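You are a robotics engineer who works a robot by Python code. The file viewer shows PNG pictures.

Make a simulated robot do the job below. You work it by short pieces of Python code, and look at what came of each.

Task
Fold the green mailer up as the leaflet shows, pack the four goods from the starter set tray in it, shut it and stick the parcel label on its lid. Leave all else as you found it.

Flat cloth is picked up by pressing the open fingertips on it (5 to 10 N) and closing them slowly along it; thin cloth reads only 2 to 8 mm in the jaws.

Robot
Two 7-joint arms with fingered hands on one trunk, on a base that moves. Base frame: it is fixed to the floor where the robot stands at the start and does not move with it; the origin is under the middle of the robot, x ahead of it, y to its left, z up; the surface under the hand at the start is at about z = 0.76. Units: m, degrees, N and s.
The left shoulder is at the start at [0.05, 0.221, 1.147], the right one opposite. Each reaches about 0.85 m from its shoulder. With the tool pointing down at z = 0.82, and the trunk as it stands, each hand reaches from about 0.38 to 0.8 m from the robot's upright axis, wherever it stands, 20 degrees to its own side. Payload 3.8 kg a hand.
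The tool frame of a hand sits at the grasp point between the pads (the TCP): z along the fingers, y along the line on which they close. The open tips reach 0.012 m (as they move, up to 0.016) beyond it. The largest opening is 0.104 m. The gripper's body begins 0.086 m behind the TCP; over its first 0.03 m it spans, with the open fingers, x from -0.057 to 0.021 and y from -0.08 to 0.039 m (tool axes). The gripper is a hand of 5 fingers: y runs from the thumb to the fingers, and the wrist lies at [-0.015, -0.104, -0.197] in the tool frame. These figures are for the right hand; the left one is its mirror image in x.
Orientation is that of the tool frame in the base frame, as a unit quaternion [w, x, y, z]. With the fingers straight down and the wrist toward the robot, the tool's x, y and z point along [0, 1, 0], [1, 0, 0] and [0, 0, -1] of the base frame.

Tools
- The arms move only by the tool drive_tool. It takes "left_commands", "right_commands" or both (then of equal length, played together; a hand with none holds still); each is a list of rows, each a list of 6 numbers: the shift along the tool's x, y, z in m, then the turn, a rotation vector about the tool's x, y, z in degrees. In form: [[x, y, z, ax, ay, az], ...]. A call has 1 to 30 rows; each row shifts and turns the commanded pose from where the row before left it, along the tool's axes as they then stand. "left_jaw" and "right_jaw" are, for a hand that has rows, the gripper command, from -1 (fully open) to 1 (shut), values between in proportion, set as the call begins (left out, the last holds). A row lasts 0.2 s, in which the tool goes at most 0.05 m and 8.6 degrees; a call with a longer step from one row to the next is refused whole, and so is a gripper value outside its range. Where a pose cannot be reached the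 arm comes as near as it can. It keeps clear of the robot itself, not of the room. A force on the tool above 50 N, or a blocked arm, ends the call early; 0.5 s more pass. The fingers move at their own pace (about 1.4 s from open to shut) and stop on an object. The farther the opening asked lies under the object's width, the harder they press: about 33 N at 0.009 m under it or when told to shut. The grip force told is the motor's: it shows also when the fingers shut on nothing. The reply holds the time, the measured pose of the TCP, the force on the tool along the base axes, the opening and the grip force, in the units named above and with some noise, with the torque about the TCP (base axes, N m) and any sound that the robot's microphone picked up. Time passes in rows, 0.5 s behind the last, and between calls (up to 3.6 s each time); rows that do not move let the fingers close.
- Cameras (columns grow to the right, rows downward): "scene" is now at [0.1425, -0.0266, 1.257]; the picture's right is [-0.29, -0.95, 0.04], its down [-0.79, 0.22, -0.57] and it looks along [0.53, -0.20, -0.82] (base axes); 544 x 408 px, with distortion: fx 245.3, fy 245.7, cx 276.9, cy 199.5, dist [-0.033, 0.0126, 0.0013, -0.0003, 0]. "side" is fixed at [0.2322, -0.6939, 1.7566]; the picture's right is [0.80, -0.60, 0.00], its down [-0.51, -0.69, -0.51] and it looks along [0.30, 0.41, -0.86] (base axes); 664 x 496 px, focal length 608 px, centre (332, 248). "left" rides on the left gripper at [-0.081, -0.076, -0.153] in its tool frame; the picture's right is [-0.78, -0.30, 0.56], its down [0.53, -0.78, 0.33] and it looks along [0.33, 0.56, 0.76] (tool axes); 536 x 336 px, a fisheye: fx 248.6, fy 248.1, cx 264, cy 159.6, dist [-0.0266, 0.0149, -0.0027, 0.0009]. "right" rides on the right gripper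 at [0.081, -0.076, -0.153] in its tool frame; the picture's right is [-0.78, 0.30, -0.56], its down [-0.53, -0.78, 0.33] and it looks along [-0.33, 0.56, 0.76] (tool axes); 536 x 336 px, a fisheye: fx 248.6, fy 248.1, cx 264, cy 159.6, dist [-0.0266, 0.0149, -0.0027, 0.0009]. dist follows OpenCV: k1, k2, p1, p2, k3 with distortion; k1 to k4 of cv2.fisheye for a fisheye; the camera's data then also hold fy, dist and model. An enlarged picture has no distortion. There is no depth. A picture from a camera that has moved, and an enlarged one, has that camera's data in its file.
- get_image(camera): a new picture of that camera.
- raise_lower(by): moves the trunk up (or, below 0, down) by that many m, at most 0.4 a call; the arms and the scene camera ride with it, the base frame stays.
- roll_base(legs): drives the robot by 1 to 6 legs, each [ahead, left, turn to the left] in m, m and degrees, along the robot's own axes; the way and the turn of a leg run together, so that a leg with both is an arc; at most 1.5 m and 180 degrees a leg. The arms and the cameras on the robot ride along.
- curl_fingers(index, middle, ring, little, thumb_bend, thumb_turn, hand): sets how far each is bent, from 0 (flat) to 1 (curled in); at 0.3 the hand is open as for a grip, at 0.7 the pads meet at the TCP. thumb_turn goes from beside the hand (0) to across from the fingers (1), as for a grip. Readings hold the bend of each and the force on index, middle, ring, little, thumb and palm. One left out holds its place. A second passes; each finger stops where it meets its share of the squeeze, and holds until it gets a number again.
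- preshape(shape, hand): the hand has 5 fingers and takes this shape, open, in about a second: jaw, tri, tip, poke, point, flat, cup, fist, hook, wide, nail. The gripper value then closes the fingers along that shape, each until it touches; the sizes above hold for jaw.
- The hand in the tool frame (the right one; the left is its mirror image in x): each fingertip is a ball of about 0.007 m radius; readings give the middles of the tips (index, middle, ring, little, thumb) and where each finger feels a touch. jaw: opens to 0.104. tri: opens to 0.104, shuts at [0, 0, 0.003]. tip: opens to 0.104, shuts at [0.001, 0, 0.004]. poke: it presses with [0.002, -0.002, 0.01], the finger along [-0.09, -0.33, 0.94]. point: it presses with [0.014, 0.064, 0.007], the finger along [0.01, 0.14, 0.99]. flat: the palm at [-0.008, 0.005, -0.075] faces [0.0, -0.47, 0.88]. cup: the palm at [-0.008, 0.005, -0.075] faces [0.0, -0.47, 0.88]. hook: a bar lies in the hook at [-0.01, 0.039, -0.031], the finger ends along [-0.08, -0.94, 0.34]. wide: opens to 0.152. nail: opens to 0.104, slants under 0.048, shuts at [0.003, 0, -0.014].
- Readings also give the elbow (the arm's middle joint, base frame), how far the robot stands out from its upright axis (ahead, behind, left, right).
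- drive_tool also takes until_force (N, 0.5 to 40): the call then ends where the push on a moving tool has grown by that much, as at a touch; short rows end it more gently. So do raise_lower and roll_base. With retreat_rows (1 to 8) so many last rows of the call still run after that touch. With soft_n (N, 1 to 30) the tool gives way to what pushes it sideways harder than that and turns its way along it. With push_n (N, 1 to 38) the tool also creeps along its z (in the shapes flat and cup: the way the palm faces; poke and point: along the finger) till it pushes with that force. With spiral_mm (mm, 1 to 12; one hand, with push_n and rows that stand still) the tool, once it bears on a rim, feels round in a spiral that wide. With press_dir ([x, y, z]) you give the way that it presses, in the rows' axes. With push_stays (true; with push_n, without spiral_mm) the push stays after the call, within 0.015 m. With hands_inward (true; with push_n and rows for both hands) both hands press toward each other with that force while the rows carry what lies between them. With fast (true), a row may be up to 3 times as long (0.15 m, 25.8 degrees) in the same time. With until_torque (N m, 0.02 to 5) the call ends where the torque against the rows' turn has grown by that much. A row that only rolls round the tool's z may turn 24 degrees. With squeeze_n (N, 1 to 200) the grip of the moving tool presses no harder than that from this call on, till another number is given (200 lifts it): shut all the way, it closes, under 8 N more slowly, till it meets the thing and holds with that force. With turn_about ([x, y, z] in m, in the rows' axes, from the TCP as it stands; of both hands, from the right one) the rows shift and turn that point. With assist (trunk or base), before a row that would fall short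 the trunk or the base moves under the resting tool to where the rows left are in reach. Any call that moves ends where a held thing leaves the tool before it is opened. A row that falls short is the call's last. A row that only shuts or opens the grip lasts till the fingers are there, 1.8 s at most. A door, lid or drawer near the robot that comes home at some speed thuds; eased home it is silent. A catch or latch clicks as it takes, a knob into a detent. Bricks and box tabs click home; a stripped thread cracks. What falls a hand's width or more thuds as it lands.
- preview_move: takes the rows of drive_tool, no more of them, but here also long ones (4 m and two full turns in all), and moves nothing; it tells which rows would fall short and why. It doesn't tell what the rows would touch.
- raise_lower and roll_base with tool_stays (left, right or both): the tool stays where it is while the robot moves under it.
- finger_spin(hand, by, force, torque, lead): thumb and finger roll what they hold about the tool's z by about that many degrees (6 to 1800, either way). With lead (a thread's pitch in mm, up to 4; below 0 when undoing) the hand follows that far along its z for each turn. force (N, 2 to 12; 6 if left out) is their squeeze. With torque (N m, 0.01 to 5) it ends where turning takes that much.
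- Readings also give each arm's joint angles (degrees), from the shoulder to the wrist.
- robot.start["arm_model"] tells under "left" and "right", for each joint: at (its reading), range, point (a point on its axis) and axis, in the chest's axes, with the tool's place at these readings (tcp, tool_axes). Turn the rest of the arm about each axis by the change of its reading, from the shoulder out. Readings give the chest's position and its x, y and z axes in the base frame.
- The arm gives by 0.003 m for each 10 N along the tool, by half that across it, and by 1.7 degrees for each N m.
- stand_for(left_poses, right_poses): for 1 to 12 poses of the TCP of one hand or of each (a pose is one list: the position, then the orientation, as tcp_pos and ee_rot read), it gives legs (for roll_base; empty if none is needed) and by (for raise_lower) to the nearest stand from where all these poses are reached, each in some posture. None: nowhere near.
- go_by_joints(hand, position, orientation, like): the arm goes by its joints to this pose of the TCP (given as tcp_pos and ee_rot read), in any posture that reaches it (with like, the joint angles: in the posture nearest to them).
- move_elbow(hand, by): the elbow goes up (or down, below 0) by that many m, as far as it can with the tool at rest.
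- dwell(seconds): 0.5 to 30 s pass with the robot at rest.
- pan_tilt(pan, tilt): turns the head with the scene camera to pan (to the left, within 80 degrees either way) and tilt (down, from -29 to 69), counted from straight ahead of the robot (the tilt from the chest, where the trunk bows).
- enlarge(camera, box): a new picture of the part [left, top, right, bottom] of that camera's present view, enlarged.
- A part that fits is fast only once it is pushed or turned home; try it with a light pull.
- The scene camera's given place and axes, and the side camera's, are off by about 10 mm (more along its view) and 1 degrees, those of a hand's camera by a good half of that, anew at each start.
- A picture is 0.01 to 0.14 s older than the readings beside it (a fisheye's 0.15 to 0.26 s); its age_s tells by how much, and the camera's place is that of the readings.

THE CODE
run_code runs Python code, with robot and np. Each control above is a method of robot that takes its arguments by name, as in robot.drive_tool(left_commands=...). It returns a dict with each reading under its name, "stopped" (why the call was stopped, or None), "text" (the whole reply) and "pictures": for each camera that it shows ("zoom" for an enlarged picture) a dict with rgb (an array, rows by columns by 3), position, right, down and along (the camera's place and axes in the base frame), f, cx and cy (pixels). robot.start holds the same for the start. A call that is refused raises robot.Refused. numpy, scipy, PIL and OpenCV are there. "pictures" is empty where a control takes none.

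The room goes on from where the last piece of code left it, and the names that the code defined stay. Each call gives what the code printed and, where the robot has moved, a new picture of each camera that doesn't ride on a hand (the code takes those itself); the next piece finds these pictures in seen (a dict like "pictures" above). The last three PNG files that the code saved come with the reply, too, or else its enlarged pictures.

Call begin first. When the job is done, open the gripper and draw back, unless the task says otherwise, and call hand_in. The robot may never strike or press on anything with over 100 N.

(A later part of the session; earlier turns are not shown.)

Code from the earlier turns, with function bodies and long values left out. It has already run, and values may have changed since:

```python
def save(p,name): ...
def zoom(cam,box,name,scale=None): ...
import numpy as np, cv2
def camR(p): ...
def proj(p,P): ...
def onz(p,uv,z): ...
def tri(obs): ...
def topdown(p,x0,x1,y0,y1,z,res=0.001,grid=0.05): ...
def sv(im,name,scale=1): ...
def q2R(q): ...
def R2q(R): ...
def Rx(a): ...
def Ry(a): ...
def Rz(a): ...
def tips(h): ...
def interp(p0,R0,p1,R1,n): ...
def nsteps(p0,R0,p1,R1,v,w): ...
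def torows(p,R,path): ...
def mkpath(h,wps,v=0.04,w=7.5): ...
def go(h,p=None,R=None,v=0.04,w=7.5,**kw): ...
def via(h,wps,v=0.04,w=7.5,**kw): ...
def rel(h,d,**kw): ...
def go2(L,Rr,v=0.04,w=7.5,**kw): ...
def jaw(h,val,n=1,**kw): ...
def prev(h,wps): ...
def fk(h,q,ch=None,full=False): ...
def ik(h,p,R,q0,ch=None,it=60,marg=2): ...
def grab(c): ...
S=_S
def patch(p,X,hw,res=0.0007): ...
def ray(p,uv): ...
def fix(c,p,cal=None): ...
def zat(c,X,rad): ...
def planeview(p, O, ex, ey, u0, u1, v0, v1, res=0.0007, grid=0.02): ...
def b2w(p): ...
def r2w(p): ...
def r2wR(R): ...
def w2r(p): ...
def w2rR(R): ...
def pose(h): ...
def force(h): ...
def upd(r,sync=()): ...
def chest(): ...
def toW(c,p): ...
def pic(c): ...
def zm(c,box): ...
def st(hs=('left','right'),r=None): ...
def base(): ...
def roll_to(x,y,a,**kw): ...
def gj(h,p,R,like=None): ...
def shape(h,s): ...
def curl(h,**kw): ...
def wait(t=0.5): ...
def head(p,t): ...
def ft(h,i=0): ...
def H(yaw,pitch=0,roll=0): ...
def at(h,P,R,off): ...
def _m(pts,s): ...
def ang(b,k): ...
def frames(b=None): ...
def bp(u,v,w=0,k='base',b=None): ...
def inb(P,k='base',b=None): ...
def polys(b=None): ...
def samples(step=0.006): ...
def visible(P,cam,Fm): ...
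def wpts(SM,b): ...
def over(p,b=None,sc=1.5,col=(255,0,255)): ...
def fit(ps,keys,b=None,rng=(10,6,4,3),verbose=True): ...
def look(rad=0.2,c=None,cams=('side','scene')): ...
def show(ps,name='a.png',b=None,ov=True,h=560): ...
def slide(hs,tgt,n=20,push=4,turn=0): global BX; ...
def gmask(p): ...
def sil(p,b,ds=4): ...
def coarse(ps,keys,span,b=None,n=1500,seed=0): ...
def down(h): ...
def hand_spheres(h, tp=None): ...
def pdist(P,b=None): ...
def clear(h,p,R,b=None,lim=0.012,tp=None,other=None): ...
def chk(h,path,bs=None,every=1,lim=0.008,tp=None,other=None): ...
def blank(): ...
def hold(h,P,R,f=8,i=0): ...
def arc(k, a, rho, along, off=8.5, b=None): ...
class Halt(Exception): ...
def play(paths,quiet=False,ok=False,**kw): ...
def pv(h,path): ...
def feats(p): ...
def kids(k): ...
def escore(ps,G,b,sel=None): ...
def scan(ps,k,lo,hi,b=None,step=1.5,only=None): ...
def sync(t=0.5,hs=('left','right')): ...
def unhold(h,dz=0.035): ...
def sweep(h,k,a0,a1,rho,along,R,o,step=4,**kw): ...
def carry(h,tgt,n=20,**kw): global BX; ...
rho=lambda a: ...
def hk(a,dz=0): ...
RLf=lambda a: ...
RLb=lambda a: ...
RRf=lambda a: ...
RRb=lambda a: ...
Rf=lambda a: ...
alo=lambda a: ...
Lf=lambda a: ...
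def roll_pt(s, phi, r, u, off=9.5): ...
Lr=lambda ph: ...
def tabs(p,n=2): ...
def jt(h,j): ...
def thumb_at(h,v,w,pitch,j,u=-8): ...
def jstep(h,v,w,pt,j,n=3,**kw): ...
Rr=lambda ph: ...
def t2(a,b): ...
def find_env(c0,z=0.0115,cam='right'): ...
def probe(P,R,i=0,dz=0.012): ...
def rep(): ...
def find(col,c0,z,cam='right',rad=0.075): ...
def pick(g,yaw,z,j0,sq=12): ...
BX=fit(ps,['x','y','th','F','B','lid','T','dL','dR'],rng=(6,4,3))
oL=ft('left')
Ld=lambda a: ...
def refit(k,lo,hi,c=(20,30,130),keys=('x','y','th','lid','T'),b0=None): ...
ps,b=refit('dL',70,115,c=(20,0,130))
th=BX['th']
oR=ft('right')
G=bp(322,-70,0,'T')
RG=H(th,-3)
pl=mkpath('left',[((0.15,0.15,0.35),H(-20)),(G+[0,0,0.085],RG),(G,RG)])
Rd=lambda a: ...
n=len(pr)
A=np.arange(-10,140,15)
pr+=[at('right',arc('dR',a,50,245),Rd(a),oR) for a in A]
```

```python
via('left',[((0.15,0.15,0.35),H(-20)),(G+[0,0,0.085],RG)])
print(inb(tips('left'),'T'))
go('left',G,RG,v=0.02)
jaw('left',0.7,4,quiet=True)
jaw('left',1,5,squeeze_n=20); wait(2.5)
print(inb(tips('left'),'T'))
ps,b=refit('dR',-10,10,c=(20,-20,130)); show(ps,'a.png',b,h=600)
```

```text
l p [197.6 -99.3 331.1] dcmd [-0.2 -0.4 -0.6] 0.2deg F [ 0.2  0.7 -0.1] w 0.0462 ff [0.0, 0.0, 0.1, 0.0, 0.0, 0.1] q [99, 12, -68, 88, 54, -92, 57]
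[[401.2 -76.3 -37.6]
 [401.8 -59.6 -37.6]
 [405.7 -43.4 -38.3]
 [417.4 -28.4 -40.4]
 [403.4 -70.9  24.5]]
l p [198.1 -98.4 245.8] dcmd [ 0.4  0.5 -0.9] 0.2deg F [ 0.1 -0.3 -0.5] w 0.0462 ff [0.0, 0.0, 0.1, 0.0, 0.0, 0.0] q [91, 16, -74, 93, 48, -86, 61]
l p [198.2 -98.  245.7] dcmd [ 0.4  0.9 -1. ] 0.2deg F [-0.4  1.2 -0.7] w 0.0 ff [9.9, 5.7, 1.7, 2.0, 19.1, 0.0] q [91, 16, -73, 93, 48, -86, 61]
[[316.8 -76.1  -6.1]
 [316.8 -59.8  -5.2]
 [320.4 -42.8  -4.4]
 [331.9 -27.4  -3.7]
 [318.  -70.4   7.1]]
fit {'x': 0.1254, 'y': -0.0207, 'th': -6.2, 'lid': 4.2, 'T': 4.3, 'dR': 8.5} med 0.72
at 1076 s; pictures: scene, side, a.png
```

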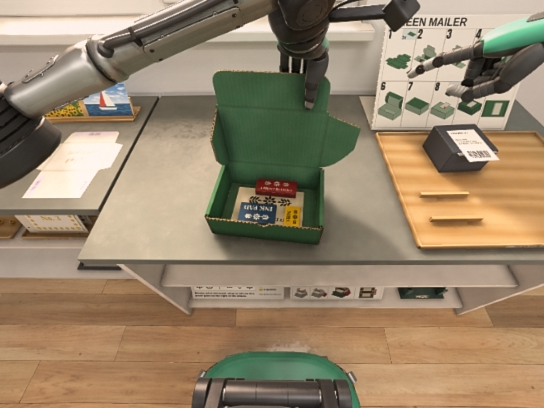

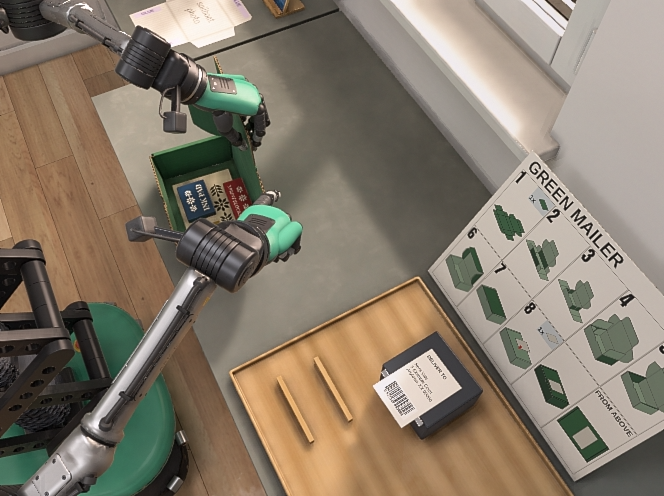

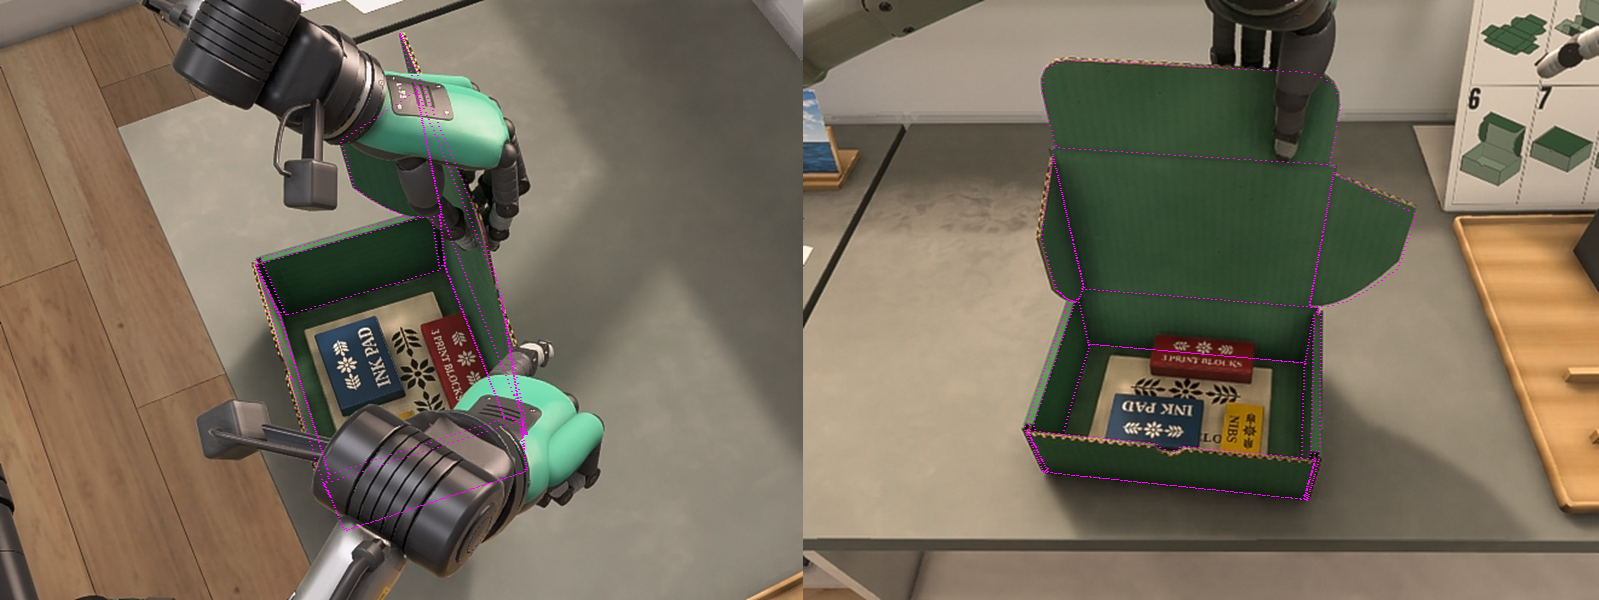

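```python
b['dR']=0; BX.update(b); th=BX['th']; h='right'
via('right',[at('right',arc('dR',-20,50,245)+[0,-0.05,0.03],Rd(-15),oR),at('right',arc('dR',-20,50,245),Rd(-15),oR)],v=0.03)
print(inb(tips('right')[0],'dR'))
sweep('right','dR',-20,42,lambda a:np.interp(a,[0,42],[50,52]),245,Rd,oR); st('left')
ps,b=refit('dR',10,60,c=(20,-30,130)); show(ps,'a.png',b,h=600); print(inb(tips('right')[0],'dR',b))
```

```text
r p [ 213.1 -277.8  145.6] dcmd [ 1.7  1.9 -0.8] 0.3deg F [-0.2  0.4 -0.2] w 0.0505 ff [0.1, 0.1, 0.1, 0.1, 0.1, 0.1] q [77, 55, -66, 81, 106, -70, -62]
[ 244.1 -149.   -26.4]
r p [ 156.3 -273.5  144.9] dcmd [ 0.3  0.4 -0.9] 0.6deg F [ 1.9 -2.4 -0.7] w 0.0496 ff [3.0, 0.0, 0.1, 0.0, 0.0, 0.0] q [75, 64, -67, 95, 108, -67, -55]
l p [197.9 -98.4 246.7] dcmd [ 0.2  0.5 -0. ] 0.6deg F [-2.4  1.8  0.2] w 0.0 ff [7.3, 5.7, 2.4, 3.5, 20.9, 0.1] q [91, 16, -73, 93, 48, -86, 61]
fit {'x': 0.1178, 'y': -0.0161, 'th': -8.1, 'lid': 0.8, 'T': 5.1, 'dR': 33.6} med 0.72
[ 242.5 -157.4   -7.3]
at 1082 s; pictures: scene, side, a.png
```

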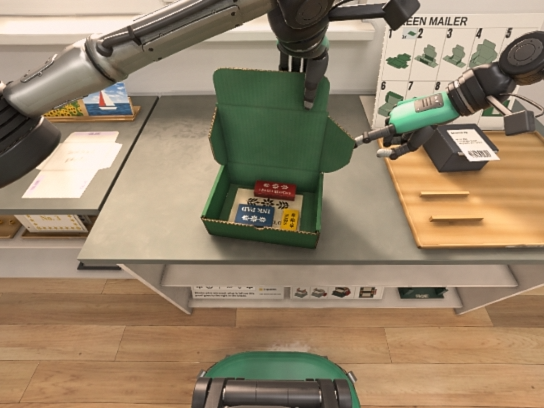

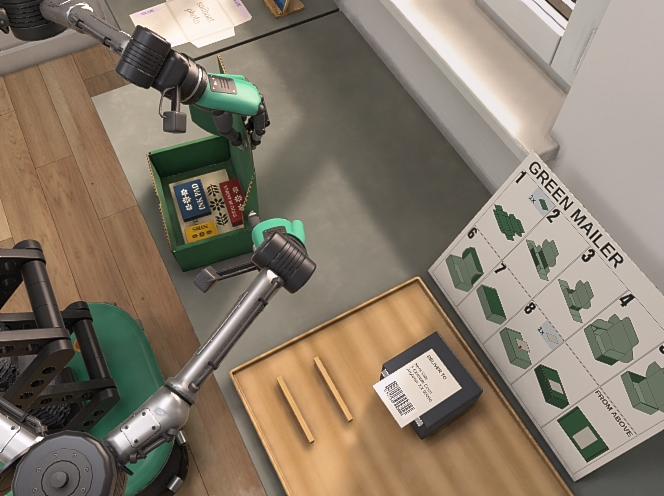

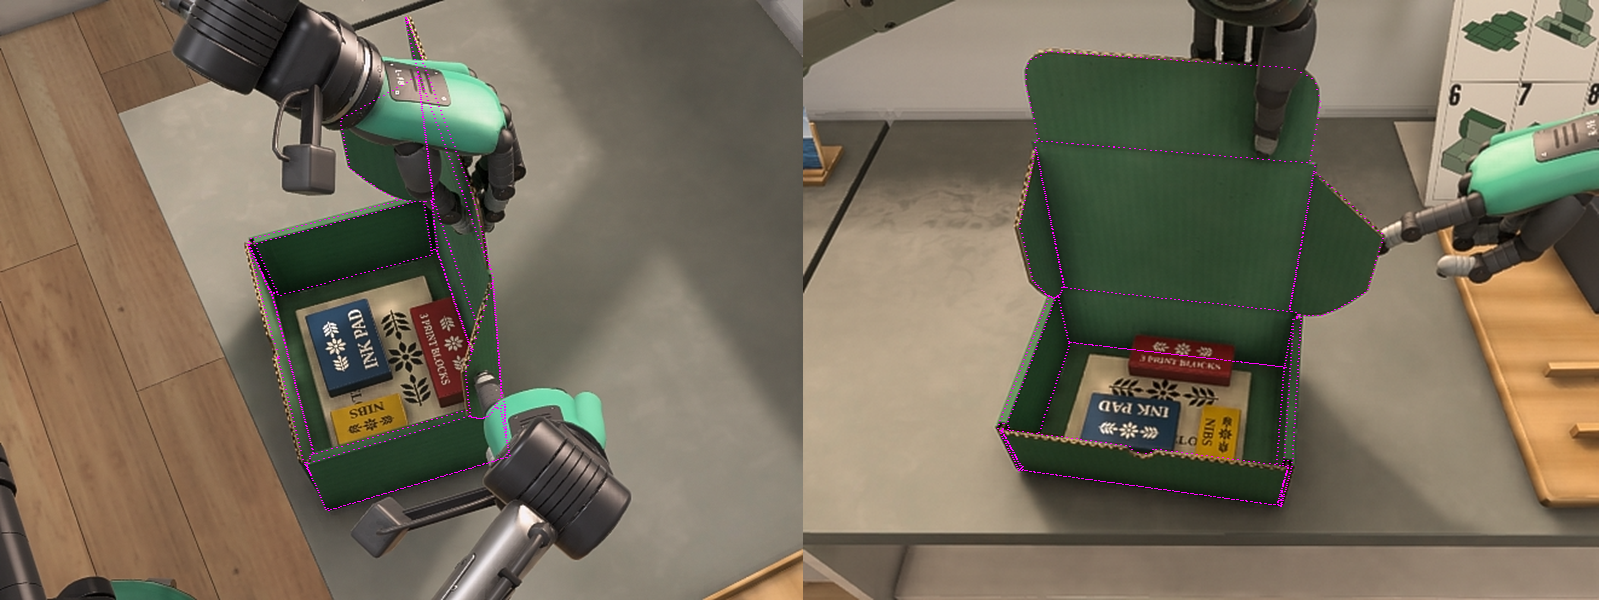

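```python
def cur_arc(h,k,o):
    pc,Rc=S['cmd'][h]; q_=inb(pc+Rc@o,k,dict(BX,**{k:0}))
    dv,dw=(q_[0]-302,q_[2]) if k=='T' else (abs(q_[1])-107,q_[2])
    rr=np.hypot(dv,dw); return np.degrees(np.arctan2(dw,dv))+np.degrees(np.arcsin(8.5/rr)),np.sqrt(rr**2-72)
BX.update(b); th=BX['th']; a_,r_=cur_arc('right','dR',oR); print(a_,r_)
sweep('right','dR',a_,68,lambda a:np.interp(a,[a_,68],[r_,46]),243,Rd,oR)
ps,b=refit('dR',50,95,c=(20,-30,130)); print(inb(tips('right')[0],'dR',b)); show(ps,'a.png',b,h=500)
BX.update(b); th=BX['th']; a_,r_=cur_arc('right','dR',oR); print(a_,r_)
assert 55<a_<90 and 40<r_<59
sweep('right','dR',a_,100,lambda a:np.interp(a,[a_,100],[r_,46]),243,Rd,oR)
ps,b=refit('dR',85,125,c=(20,-30,130)); print(inb(tips('right')[0],'dR',b)); show(ps,'b.png',b,h=600)
```

```text
33.92878317846622 49.724139007126105
r p [ 137.2 -250.   145.8] dcmd [2.4 0.1 0.2] 0.3deg F [ 1.4 -1.4 -1.4] w 0.0486 ff [2.5, 0.0, 0.1, 0.0, 0.0, 0.1] q [74, 66, -67, 102, 105, -64, -47]
fit {'x': 0.113, 'y': -0.0152, 'th': -8.0, 'lid': -0.8, 'T': 5.6, 'dR': 70.2} med 0.75
[ 239.2 -152.   -11.3]
66.53631708033544 44.463580602556064
r p [ 124.5 -222.8  148. ] dcmd [-0.1  0.4  0.9] 0.3deg F [-0.3 -1.8 -0.5] w 0.0504 ff [1.8, 0.0, 0.0, 0.0, 0.0, 0.0] q [74, 66, -68, 107, 101, -62, -38]
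fit {'x': 0.1182, 'y': -0.0222, 'th': -4.2, 'lid': 3.0, 'T': 2.8, 'dR': 105.0} med 0.79
[ 247.  -166.5  -10.1]
at 1087 s; pictures: scene, side, a.png, b.png
```

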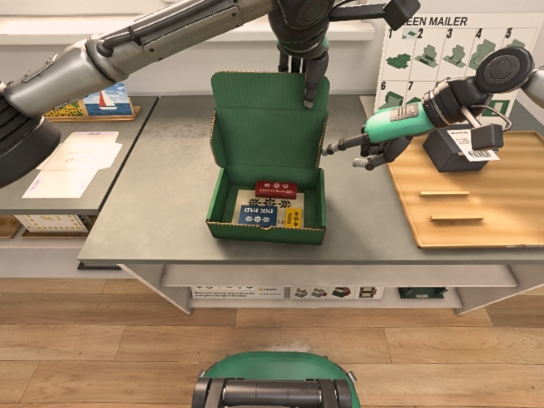

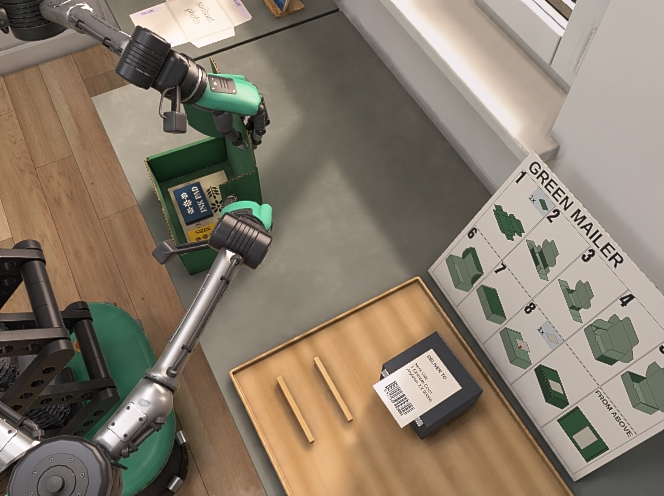

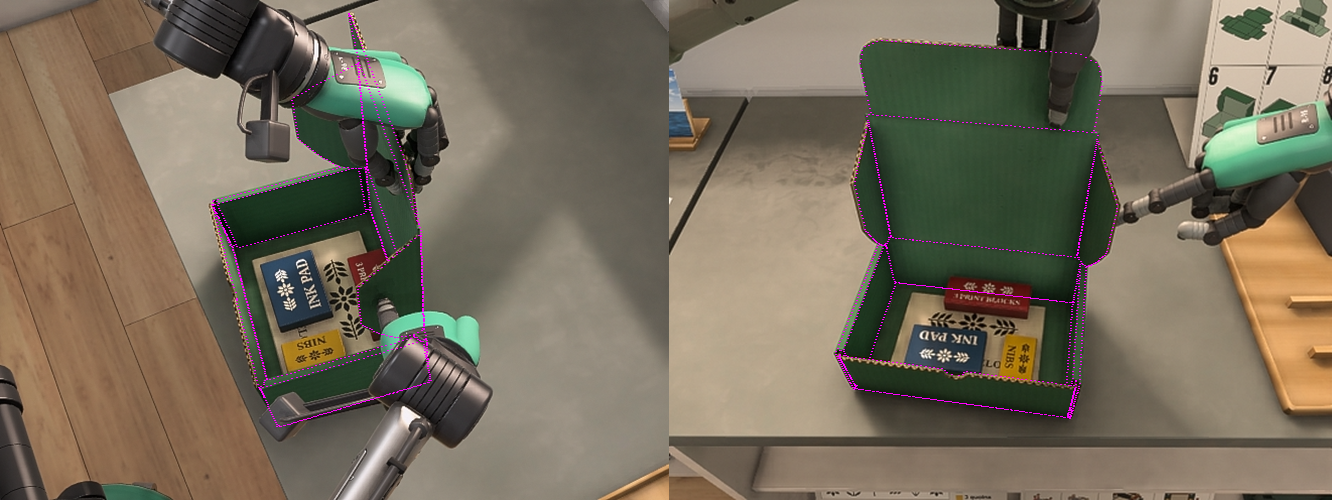

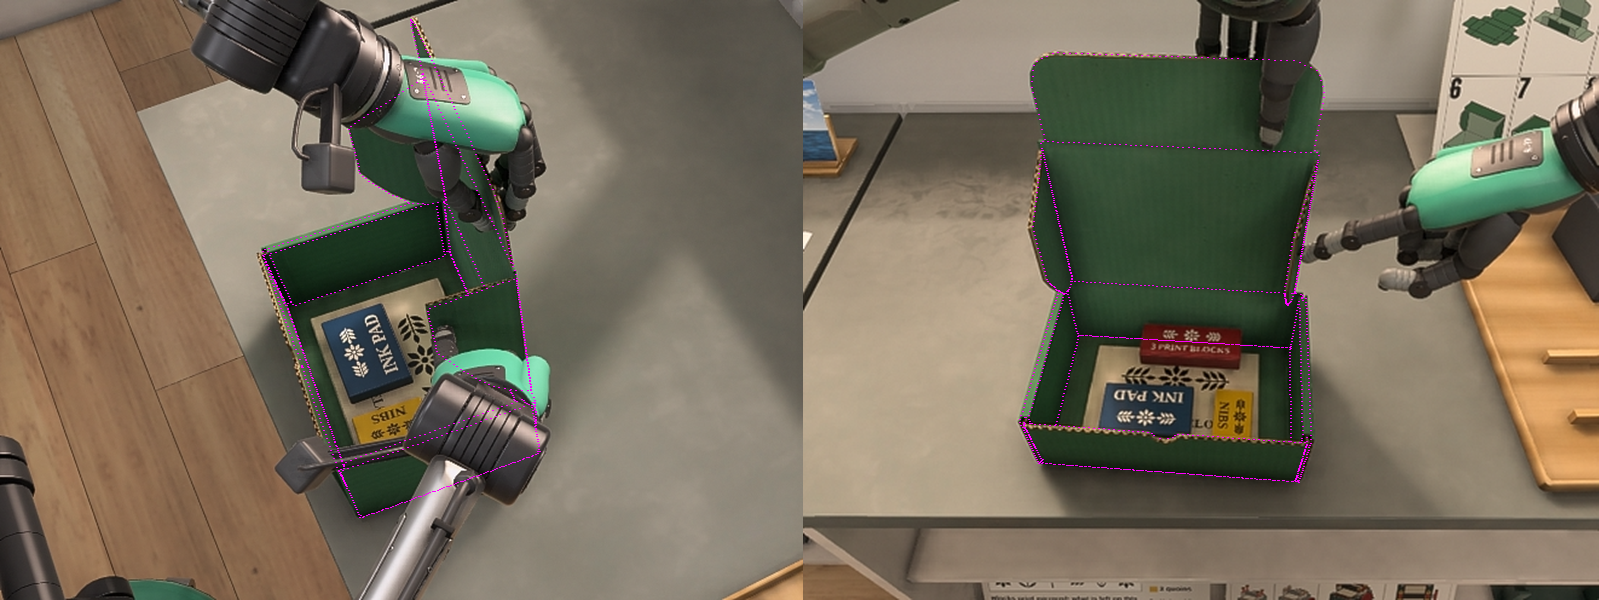

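```python
BX.update(b); th=BX['th']; a_,r_=cur_arc('right','dR',oR); print(a_,r_)
sweep('right','dR',a_,129,lambda a:np.interp(a,[a_,116],[r_,46]),243,Rd,oR,step=3)
ps,b=refit('dR',115,155,c=(20,-30,130)); print(inb(tips('right')[0],'dR',b)); show(ps,'a.png',b,h=500)
sweep('right','dR',129,62,48,243,Rd,oR,step=6)
ps,b=refit('dR',70,115,c=(20,-30,130),b0=b); show(ps,'b.png',b,h=600)
```

```text
103.05161313633403 53.05327511096747
r p [ 139.8 -204.2  143.7] dcmd [-0.7  1.6 -0.5] 0.5deg F [-3.1 -1.6  0.4] w 0.0465 ff [2.6, 0.0, 0.0, 0.1, 0.1, 0.0] q [77, 61, -71, 103, 101, -62, -39]
fit {'x': 0.1198, 'y': -0.0229, 'th': -4.1, 'lid': 3.3, 'T': 4.2, 'dR': 130.7} med 0.74
[ 236.3 -148.3  -11.9]
r p [ 150.2 -258.9  144.6] dcmd [0.9 0.3 0.3] 0.4deg F [0.  0.3 0.1] w 0.0529 ff [0.1, 0.1, 0.1, 0.0, 0.0, 0.0] q [75, 63, -68, 96, 108, -68, -55]
fit {'x': 0.1205, 'y': -0.0231, 'th': -4.2, 'lid': 3.6, 'T': 3.9, 'dR': 86.9} med 0.74
at 1093 s; pictures: scene, side, a.png, b.png
```

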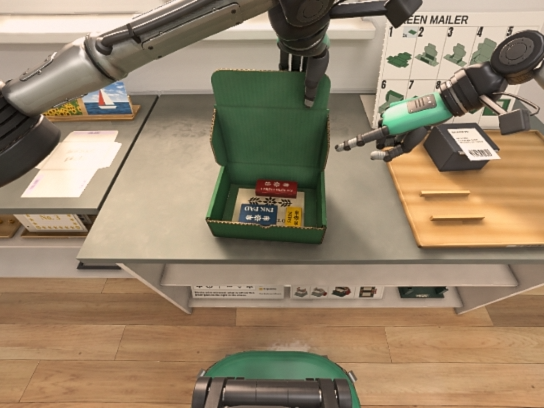

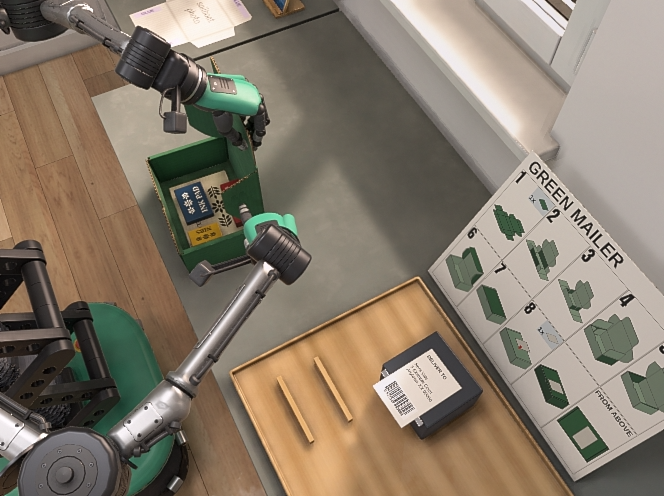

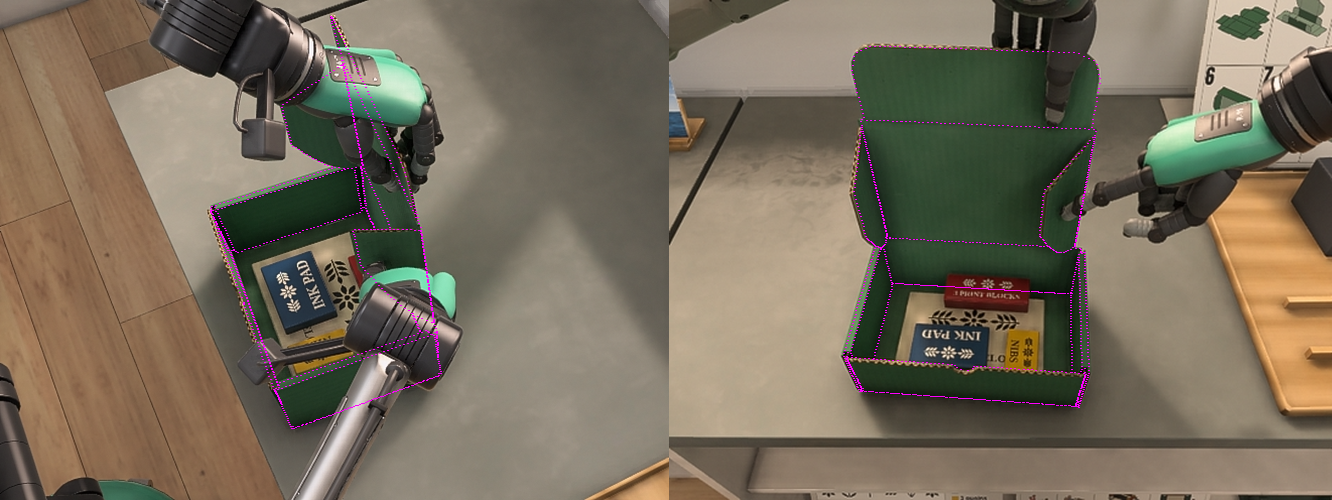

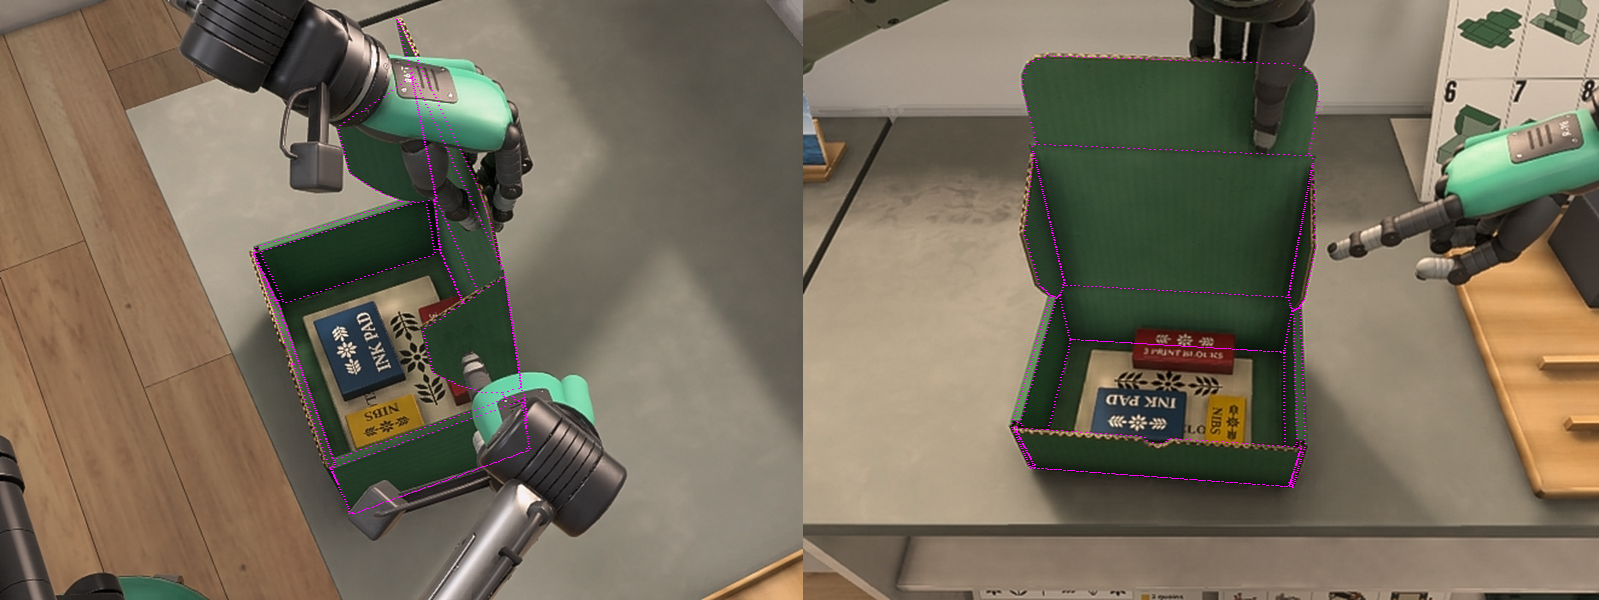

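```python
BX.update(b); th=BX['th']
sweep('right','dR',66,135,47,243,Rd,oR,step=5)
sweep('right','dR',135,66,48,243,Rd,oR,step=6)
go('right',(0.10,-0.34,0.2),H(60),quiet=True)
ps,b=refit('dR',70,115,c=(20,-30,130),b0=b); show(ps,'b.png',b,h=600); print(scan(ps,'dL',75,110,b,step=1)['dL'])
```

```text
r p [ 142.6 -201.6  144.7] dcmd [-1.3  0.2  0.9] 0.5deg F [-1.5 -2.4 -0.1] w 0.0564 ff [2.2, 0.0, 0.1, 0.1, 0.0, 0.1] q [77, 60, -71, 102, 101, -62, -39]
r p [ 147.  -255.6  143.3] dcmd [-1.2  1.5 -0.6] 0.1deg F [ 0.  -0.7 -0.2] w 0.0512 ff [0.1, 0.1, 0.1, 0.1, 0.1, 0.0] q [75, 64, -68, 97, 108, -67, -54]
fit {'x': 0.1224, 'y': -0.023, 'th': -3.9, 'lid': 4.5, 'T': 3.2, 'dR': 98.8} med 0.72
93.0
at 1101 s; pictures: scene, side, b.png
```

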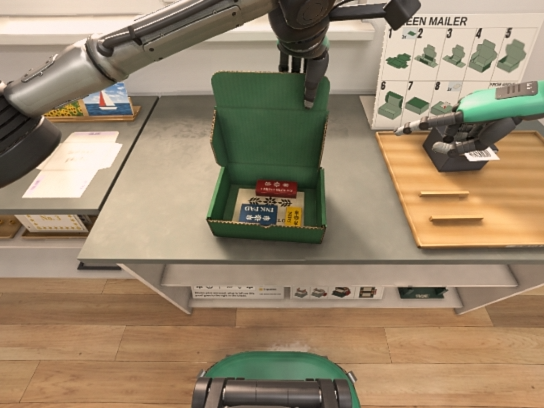

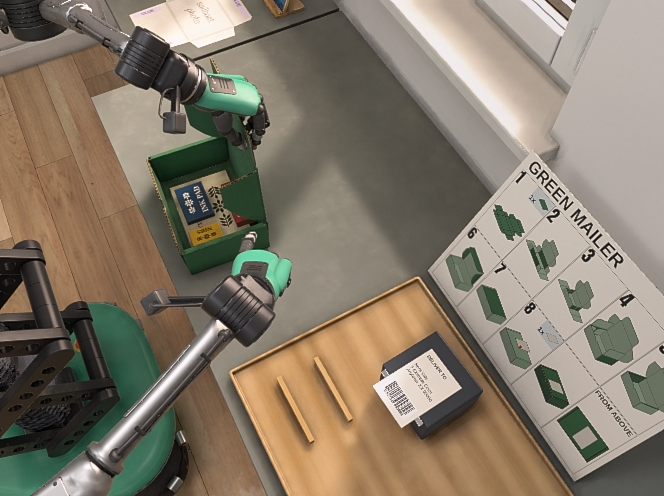

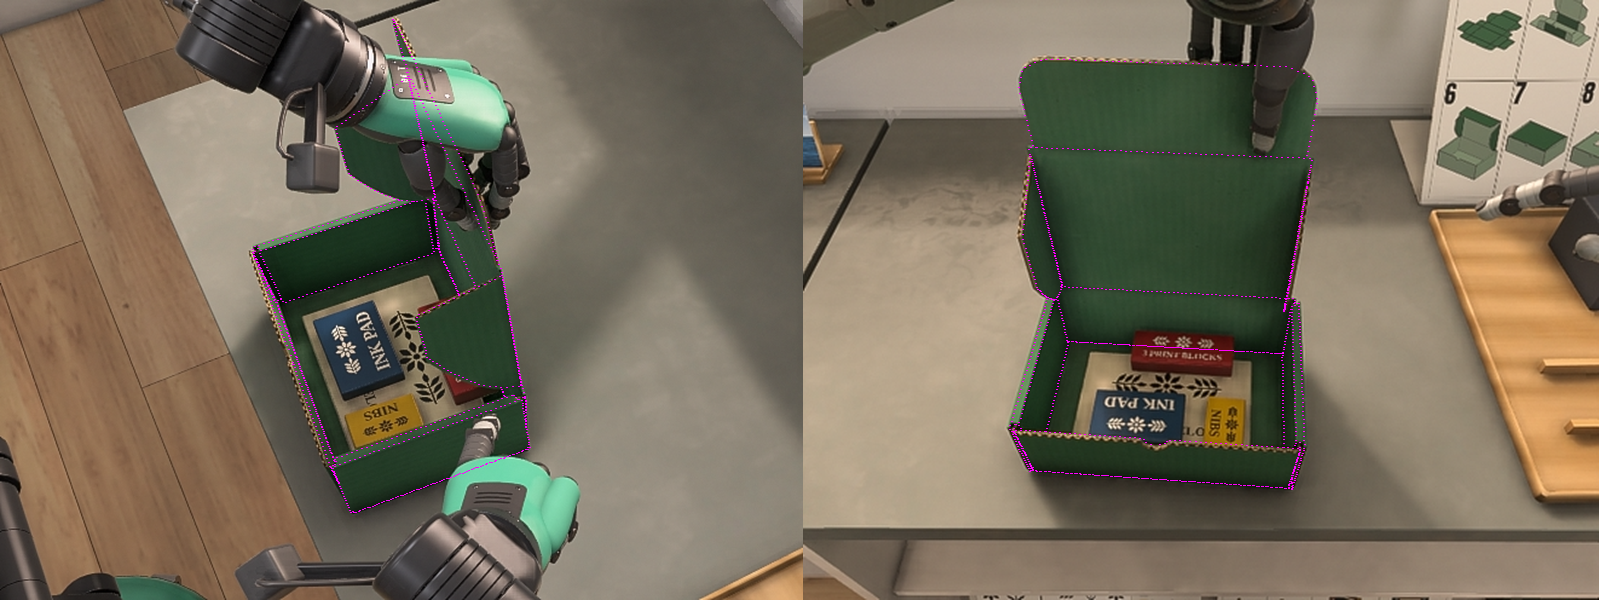

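```python
b['dL']=93; b['dR']=98; BX.update(b); th=BX['th']; h='left'
jaw('left',0.1,5,quiet=True)
rel('left',[0,0,0.04],quiet=True)
shape('left','tri'); jaw('left',0.3,4,quiet=True); print(S['r']['left_fingertips'])
ps,b=refit('dR',85,110,c=(20,-30,130)); show(ps,'a.png',b,h=500); BX.update(b); th=BX['th']
def tuckpose(T,dl,r=54,v=-5,lag=0,b0=None):
    bb=dict(b0 or BX); bb['T']=T; bb['lid']=bb['lid']+dl
    return (bp(302+r,v,0,'T',bb),H(th,-(bb['B']+bb['lid']+T-90)+lag)),bb
T0=BX['T']
Ts=np.linspace(T0,92,23); L=[tuckpose(T,np.interp(T,[T0,30],[0,9]),lag=np.interp(T,[30,92],[0,14])) for T in Ts]
pl=mkpath('left',[L[0][0]]); n=len(pl); pl+=[l[0] for l in L[1:]]
chk('left',pl,[BX]*n+[l[1] for l in L[1:]],every=4); pv('left',pl); print(pl[-1][0])
```

```text
[[-0.0082, 0.0256, 0.004], [0.0089, 0.0246, 0.0037], [0.0252, -0.0068, -0.0556], [0.037, -0.0077, -0.0622], [0.0004, -0.0262, 0.0032]]
fit {'x': 0.1221, 'y': -0.0232, 'th': -3.9, 'lid': 4.0, 'T': 1.8, 'dR': 98.6} med 0.65
0 {}  
4 {}  
8 {}  
12 {}  
16 {}  
20 {}  
23 {}  
left ['every row is in reach']
[ 0.1278 -0.0286  0.2149]
at 1107 s; pictures: scene, side, a.png
```

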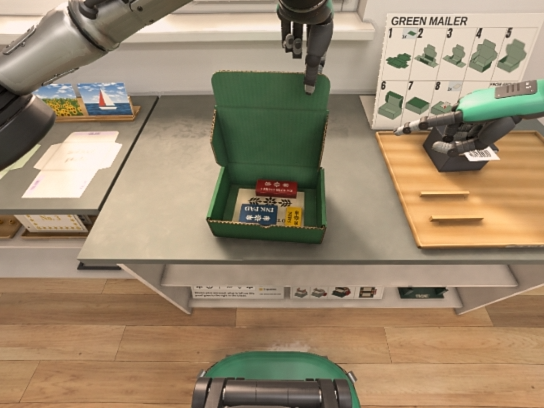

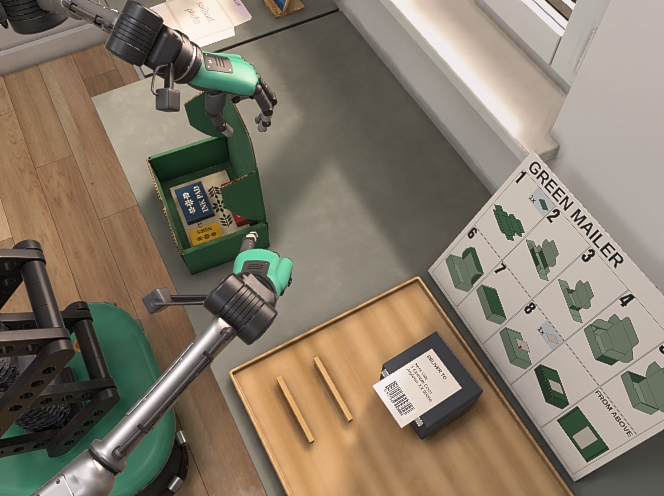

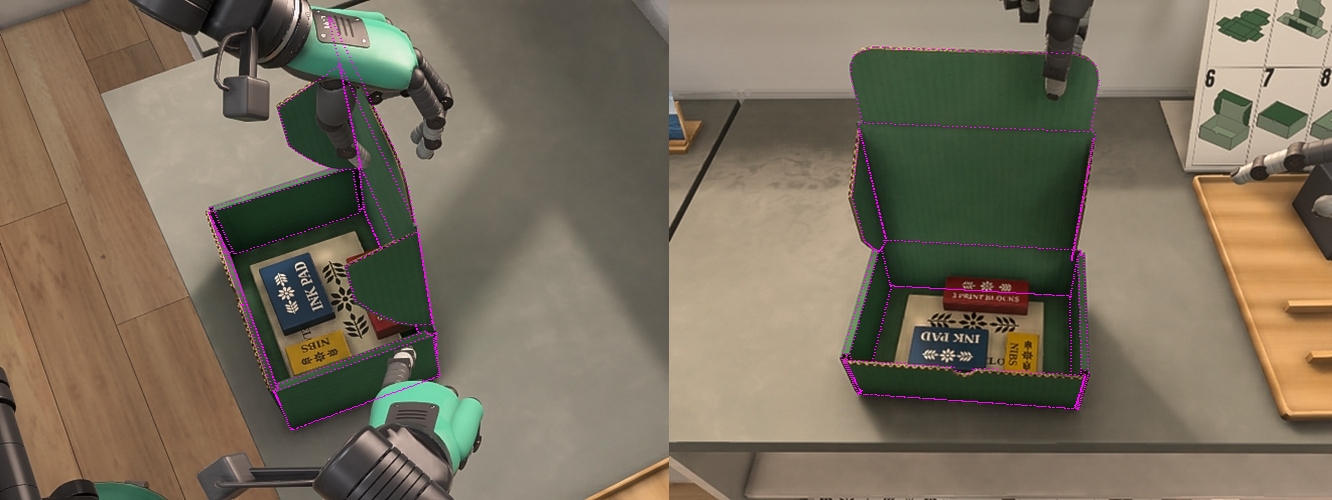

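```python
go('left',*L[0][0],v=0.02,quiet=True)
jaw('left',0.75,3,quiet=True); jaw('left',1,5,squeeze_n=25); print(inb(tips('left'),'T'))
play({'left':[l[0] for l in L[1:12]]}); print(Ts[11])
ps,b=refit('T',15,70,c=(10,0,140),keys=('x','y','th','lid'),b0=L[11][1]); show(ps,'a.png',b,h=600); print(inb(tips('left'),'T',b))
```

```text
l p [203.  -33.3 281.6] dcmd [0.4 0.4 0.8] 0.2deg F [-1.1  0.6  0.4] w 0.0 ff [9.5, 13.2, 0.1, 0.0, 22.9, 0.1] q [93, 24, -69, 97, 52, -92, 62]
[[354.1 -13.5  -6. ]
 [352.3   2.9  -6.4]
 [422.6  20.4   6.1]
 [427.   32.6   5.7]
 [353.2  -4.8   5.2]]
l p [133.5 -29.  262. ] dcmd [-2.7  0.1  6.6] 0.5deg F [-1.6  0.1  5.2] w 0.0 ff [12.8, 15.2, 0.1, 0.0, 26.0, 0.0] q [84, 35, -95, 133, -17, -95, 92]
46.8772245982702
fit {'x': 0.1307, 'y': -0.0277, 'th': -6.8, 'lid': 18.9, 'T': 28.4} med 0.83
[[355.  -11.9  -3.8]
 [356.5   7.4  -5.2]
 [424.4  21.   17.5]
 [430.2  33.7  19.8]
 [356.3  -2.2   7.8]]
at 1116 s; pictures: scene, side, a.png
```

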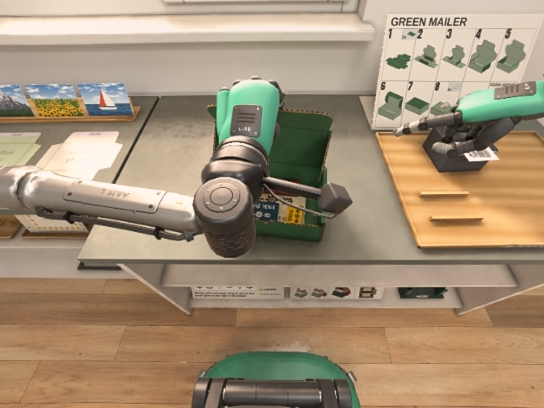

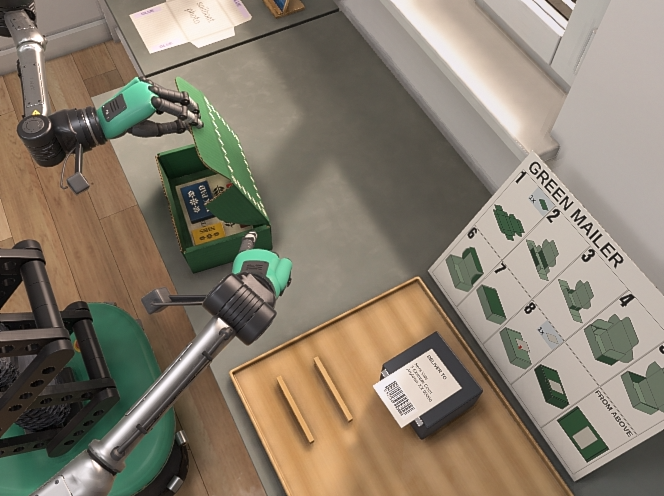

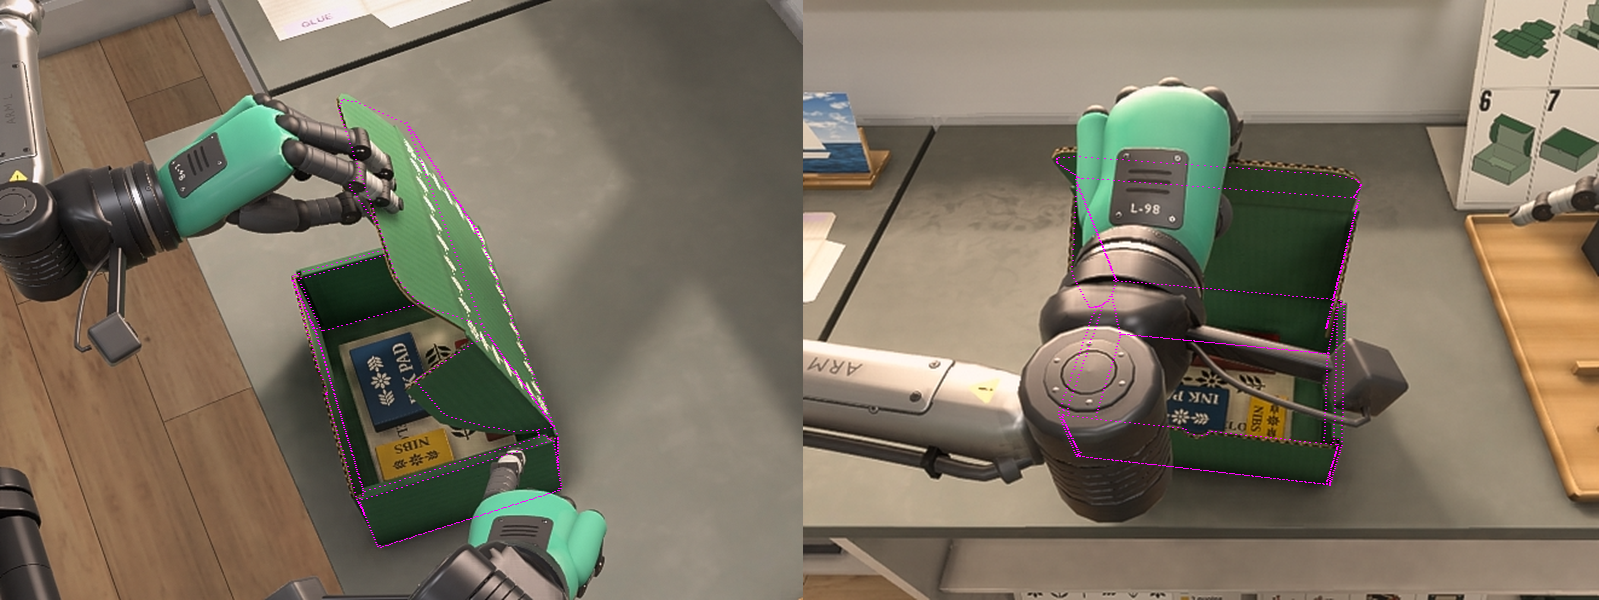

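```python
BX.update({k:b[k] for k in ('x','y','th')}); th=BX['th']; BX['lid']=4.0
Ts=np.linspace(48,74,8); L=[tuckpose(T,np.interp(T,[48,74],[11,8]),r=56,v=-2,lag=np.interp(T,[48,74],[2,10])) for T in Ts]
print(np.round((L[0][0][0]-S['cmd']['left'][0])*1000,1))
pl=mkpath('left',[L[0][0]],v=0.004,w=3)+[l[0] for l in L[1:]]
play({'left':pl}); wait(0.5); st('left')
ps,b=refit('T',40,95,c=(10,0,140),keys=('x','y','th','lid'),b0=L[-1][1]); show(ps,'a.png',b,h=600); print(inb(tips('left'),'T',b))
```

```text
[ 0.4 -1.3 -2.3]
l p [133.1 -30.9 237.9] dcmd [-3.6 -0.4  4.5] 0.5deg F [-2.3  0.2  3.6] w 0.0 ff [17.1, 14.4, 0.1, 0.0, 29.9, 0.0] q [80, 34, -109, 125, -48, -95, 104]
l p [136.  -32.  236.9] dcmd [-0.8 -1.6  3.5] 0.4deg F [-0.8 -1.7  2.4] w 0.0 ff [12.0, 14.7, 0.1, 0.0, 25.5, 0.0] q [80, 34, -109, 125, -48, -95, 103]
fit {'x': 0.1184, 'y': -0.0252, 'th': -9.2, 'lid': 10.1, 'T': 66.3} med 0.92
[[346.6  -9.5  -3. ]
 [346.7   5.1  -2.8]
 [417.9  18.1   7.4]
 [423.9  30.8   8.6]
 [349.6  -3.9   9.8]]
at 1119 s; pictures: scene, side, a.png
```

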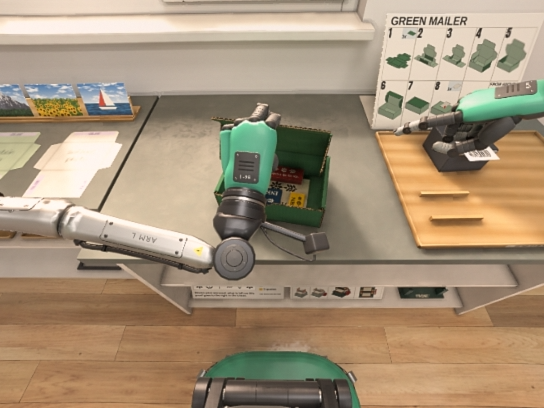

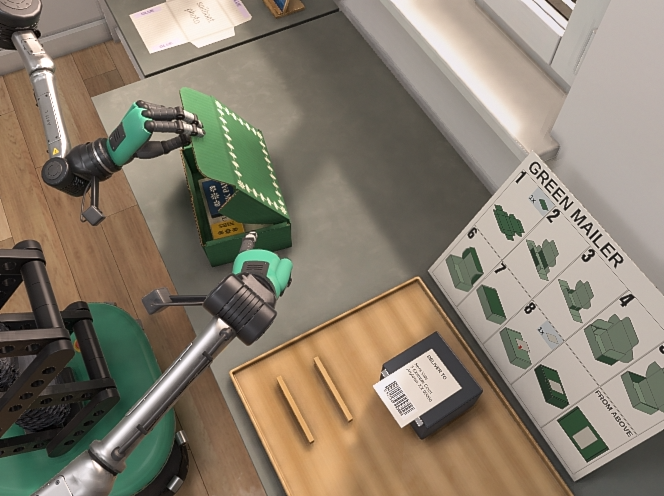

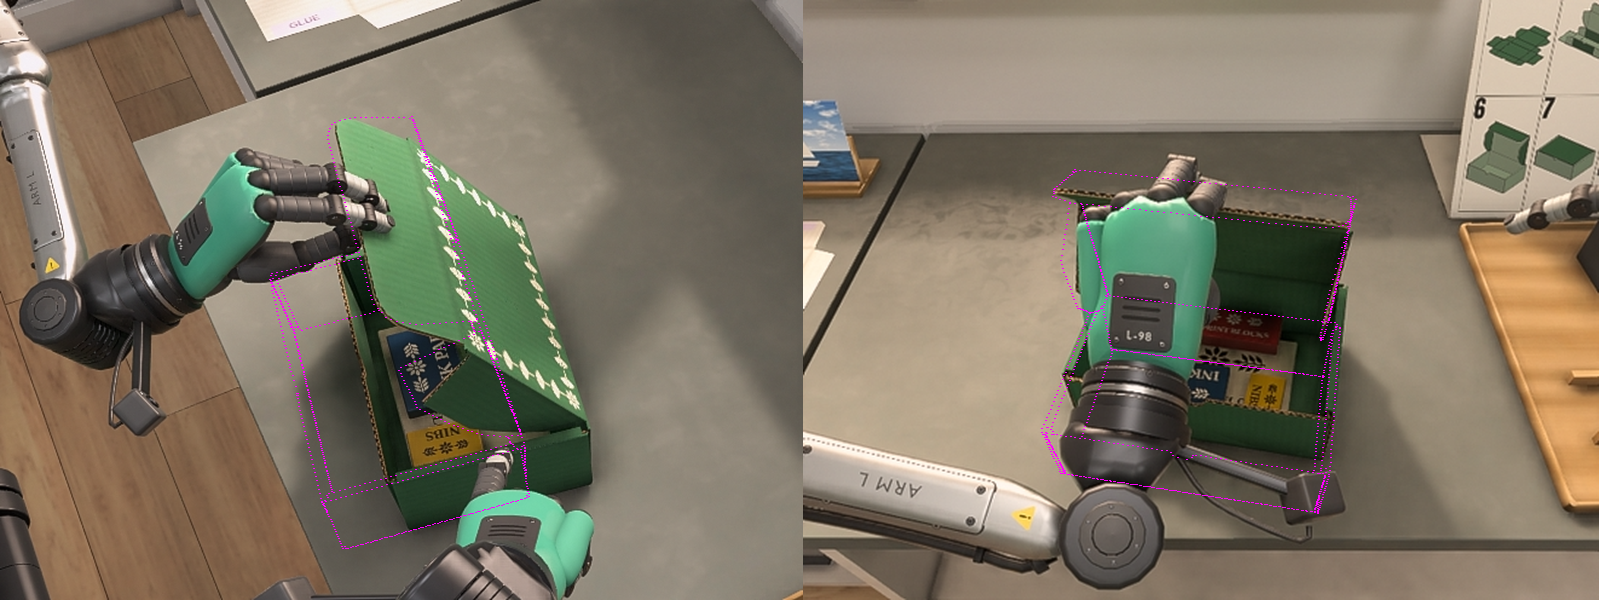

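```python
b=dict(BX,x=0.175,y=-0.036,th=-9,lid=35,T=35)
b=fit(ps,['x','y','th','lid','T'],b,rng=(16,12,8,6,4,3)); show(ps,'a.png',b,h=600); print(inb(tips('left'),'T',b)); st()
```

```text
fit {'x': 0.1727, 'y': -0.0348, 'th': -9.7, 'lid': 35.2, 'T': 21.3} med 0.92
[[352.3  -9.   -7.8]
 [352.5   5.6  -7.5]
 [416.   18.   26.4]
 [421.4  30.7  29.6]
 [350.9  -3.3   5.3]]
l p [136.  -32.  236.9] dcmd [-0.8 -1.6  3.5] 0.4deg F [-0.8 -1.7  2.4] w 0.0 ff [12.0, 14.7, 0.1, 0.0, 25.5, 0.0] q [80, 34, -109, 125, -48, -95, 103]
r p [ 100.3 -338.8  200.2] dcmd [0.3 1.2 0.2] 0.3deg F [0.  0.6 0.1] w 0.0504 ff [0.1, 0.1, 0.0, 0.0, 0.1, 0.1] q [74, 84, -63, 109, 112, -65, -40]
at 1119 s; pictures: a.png
```

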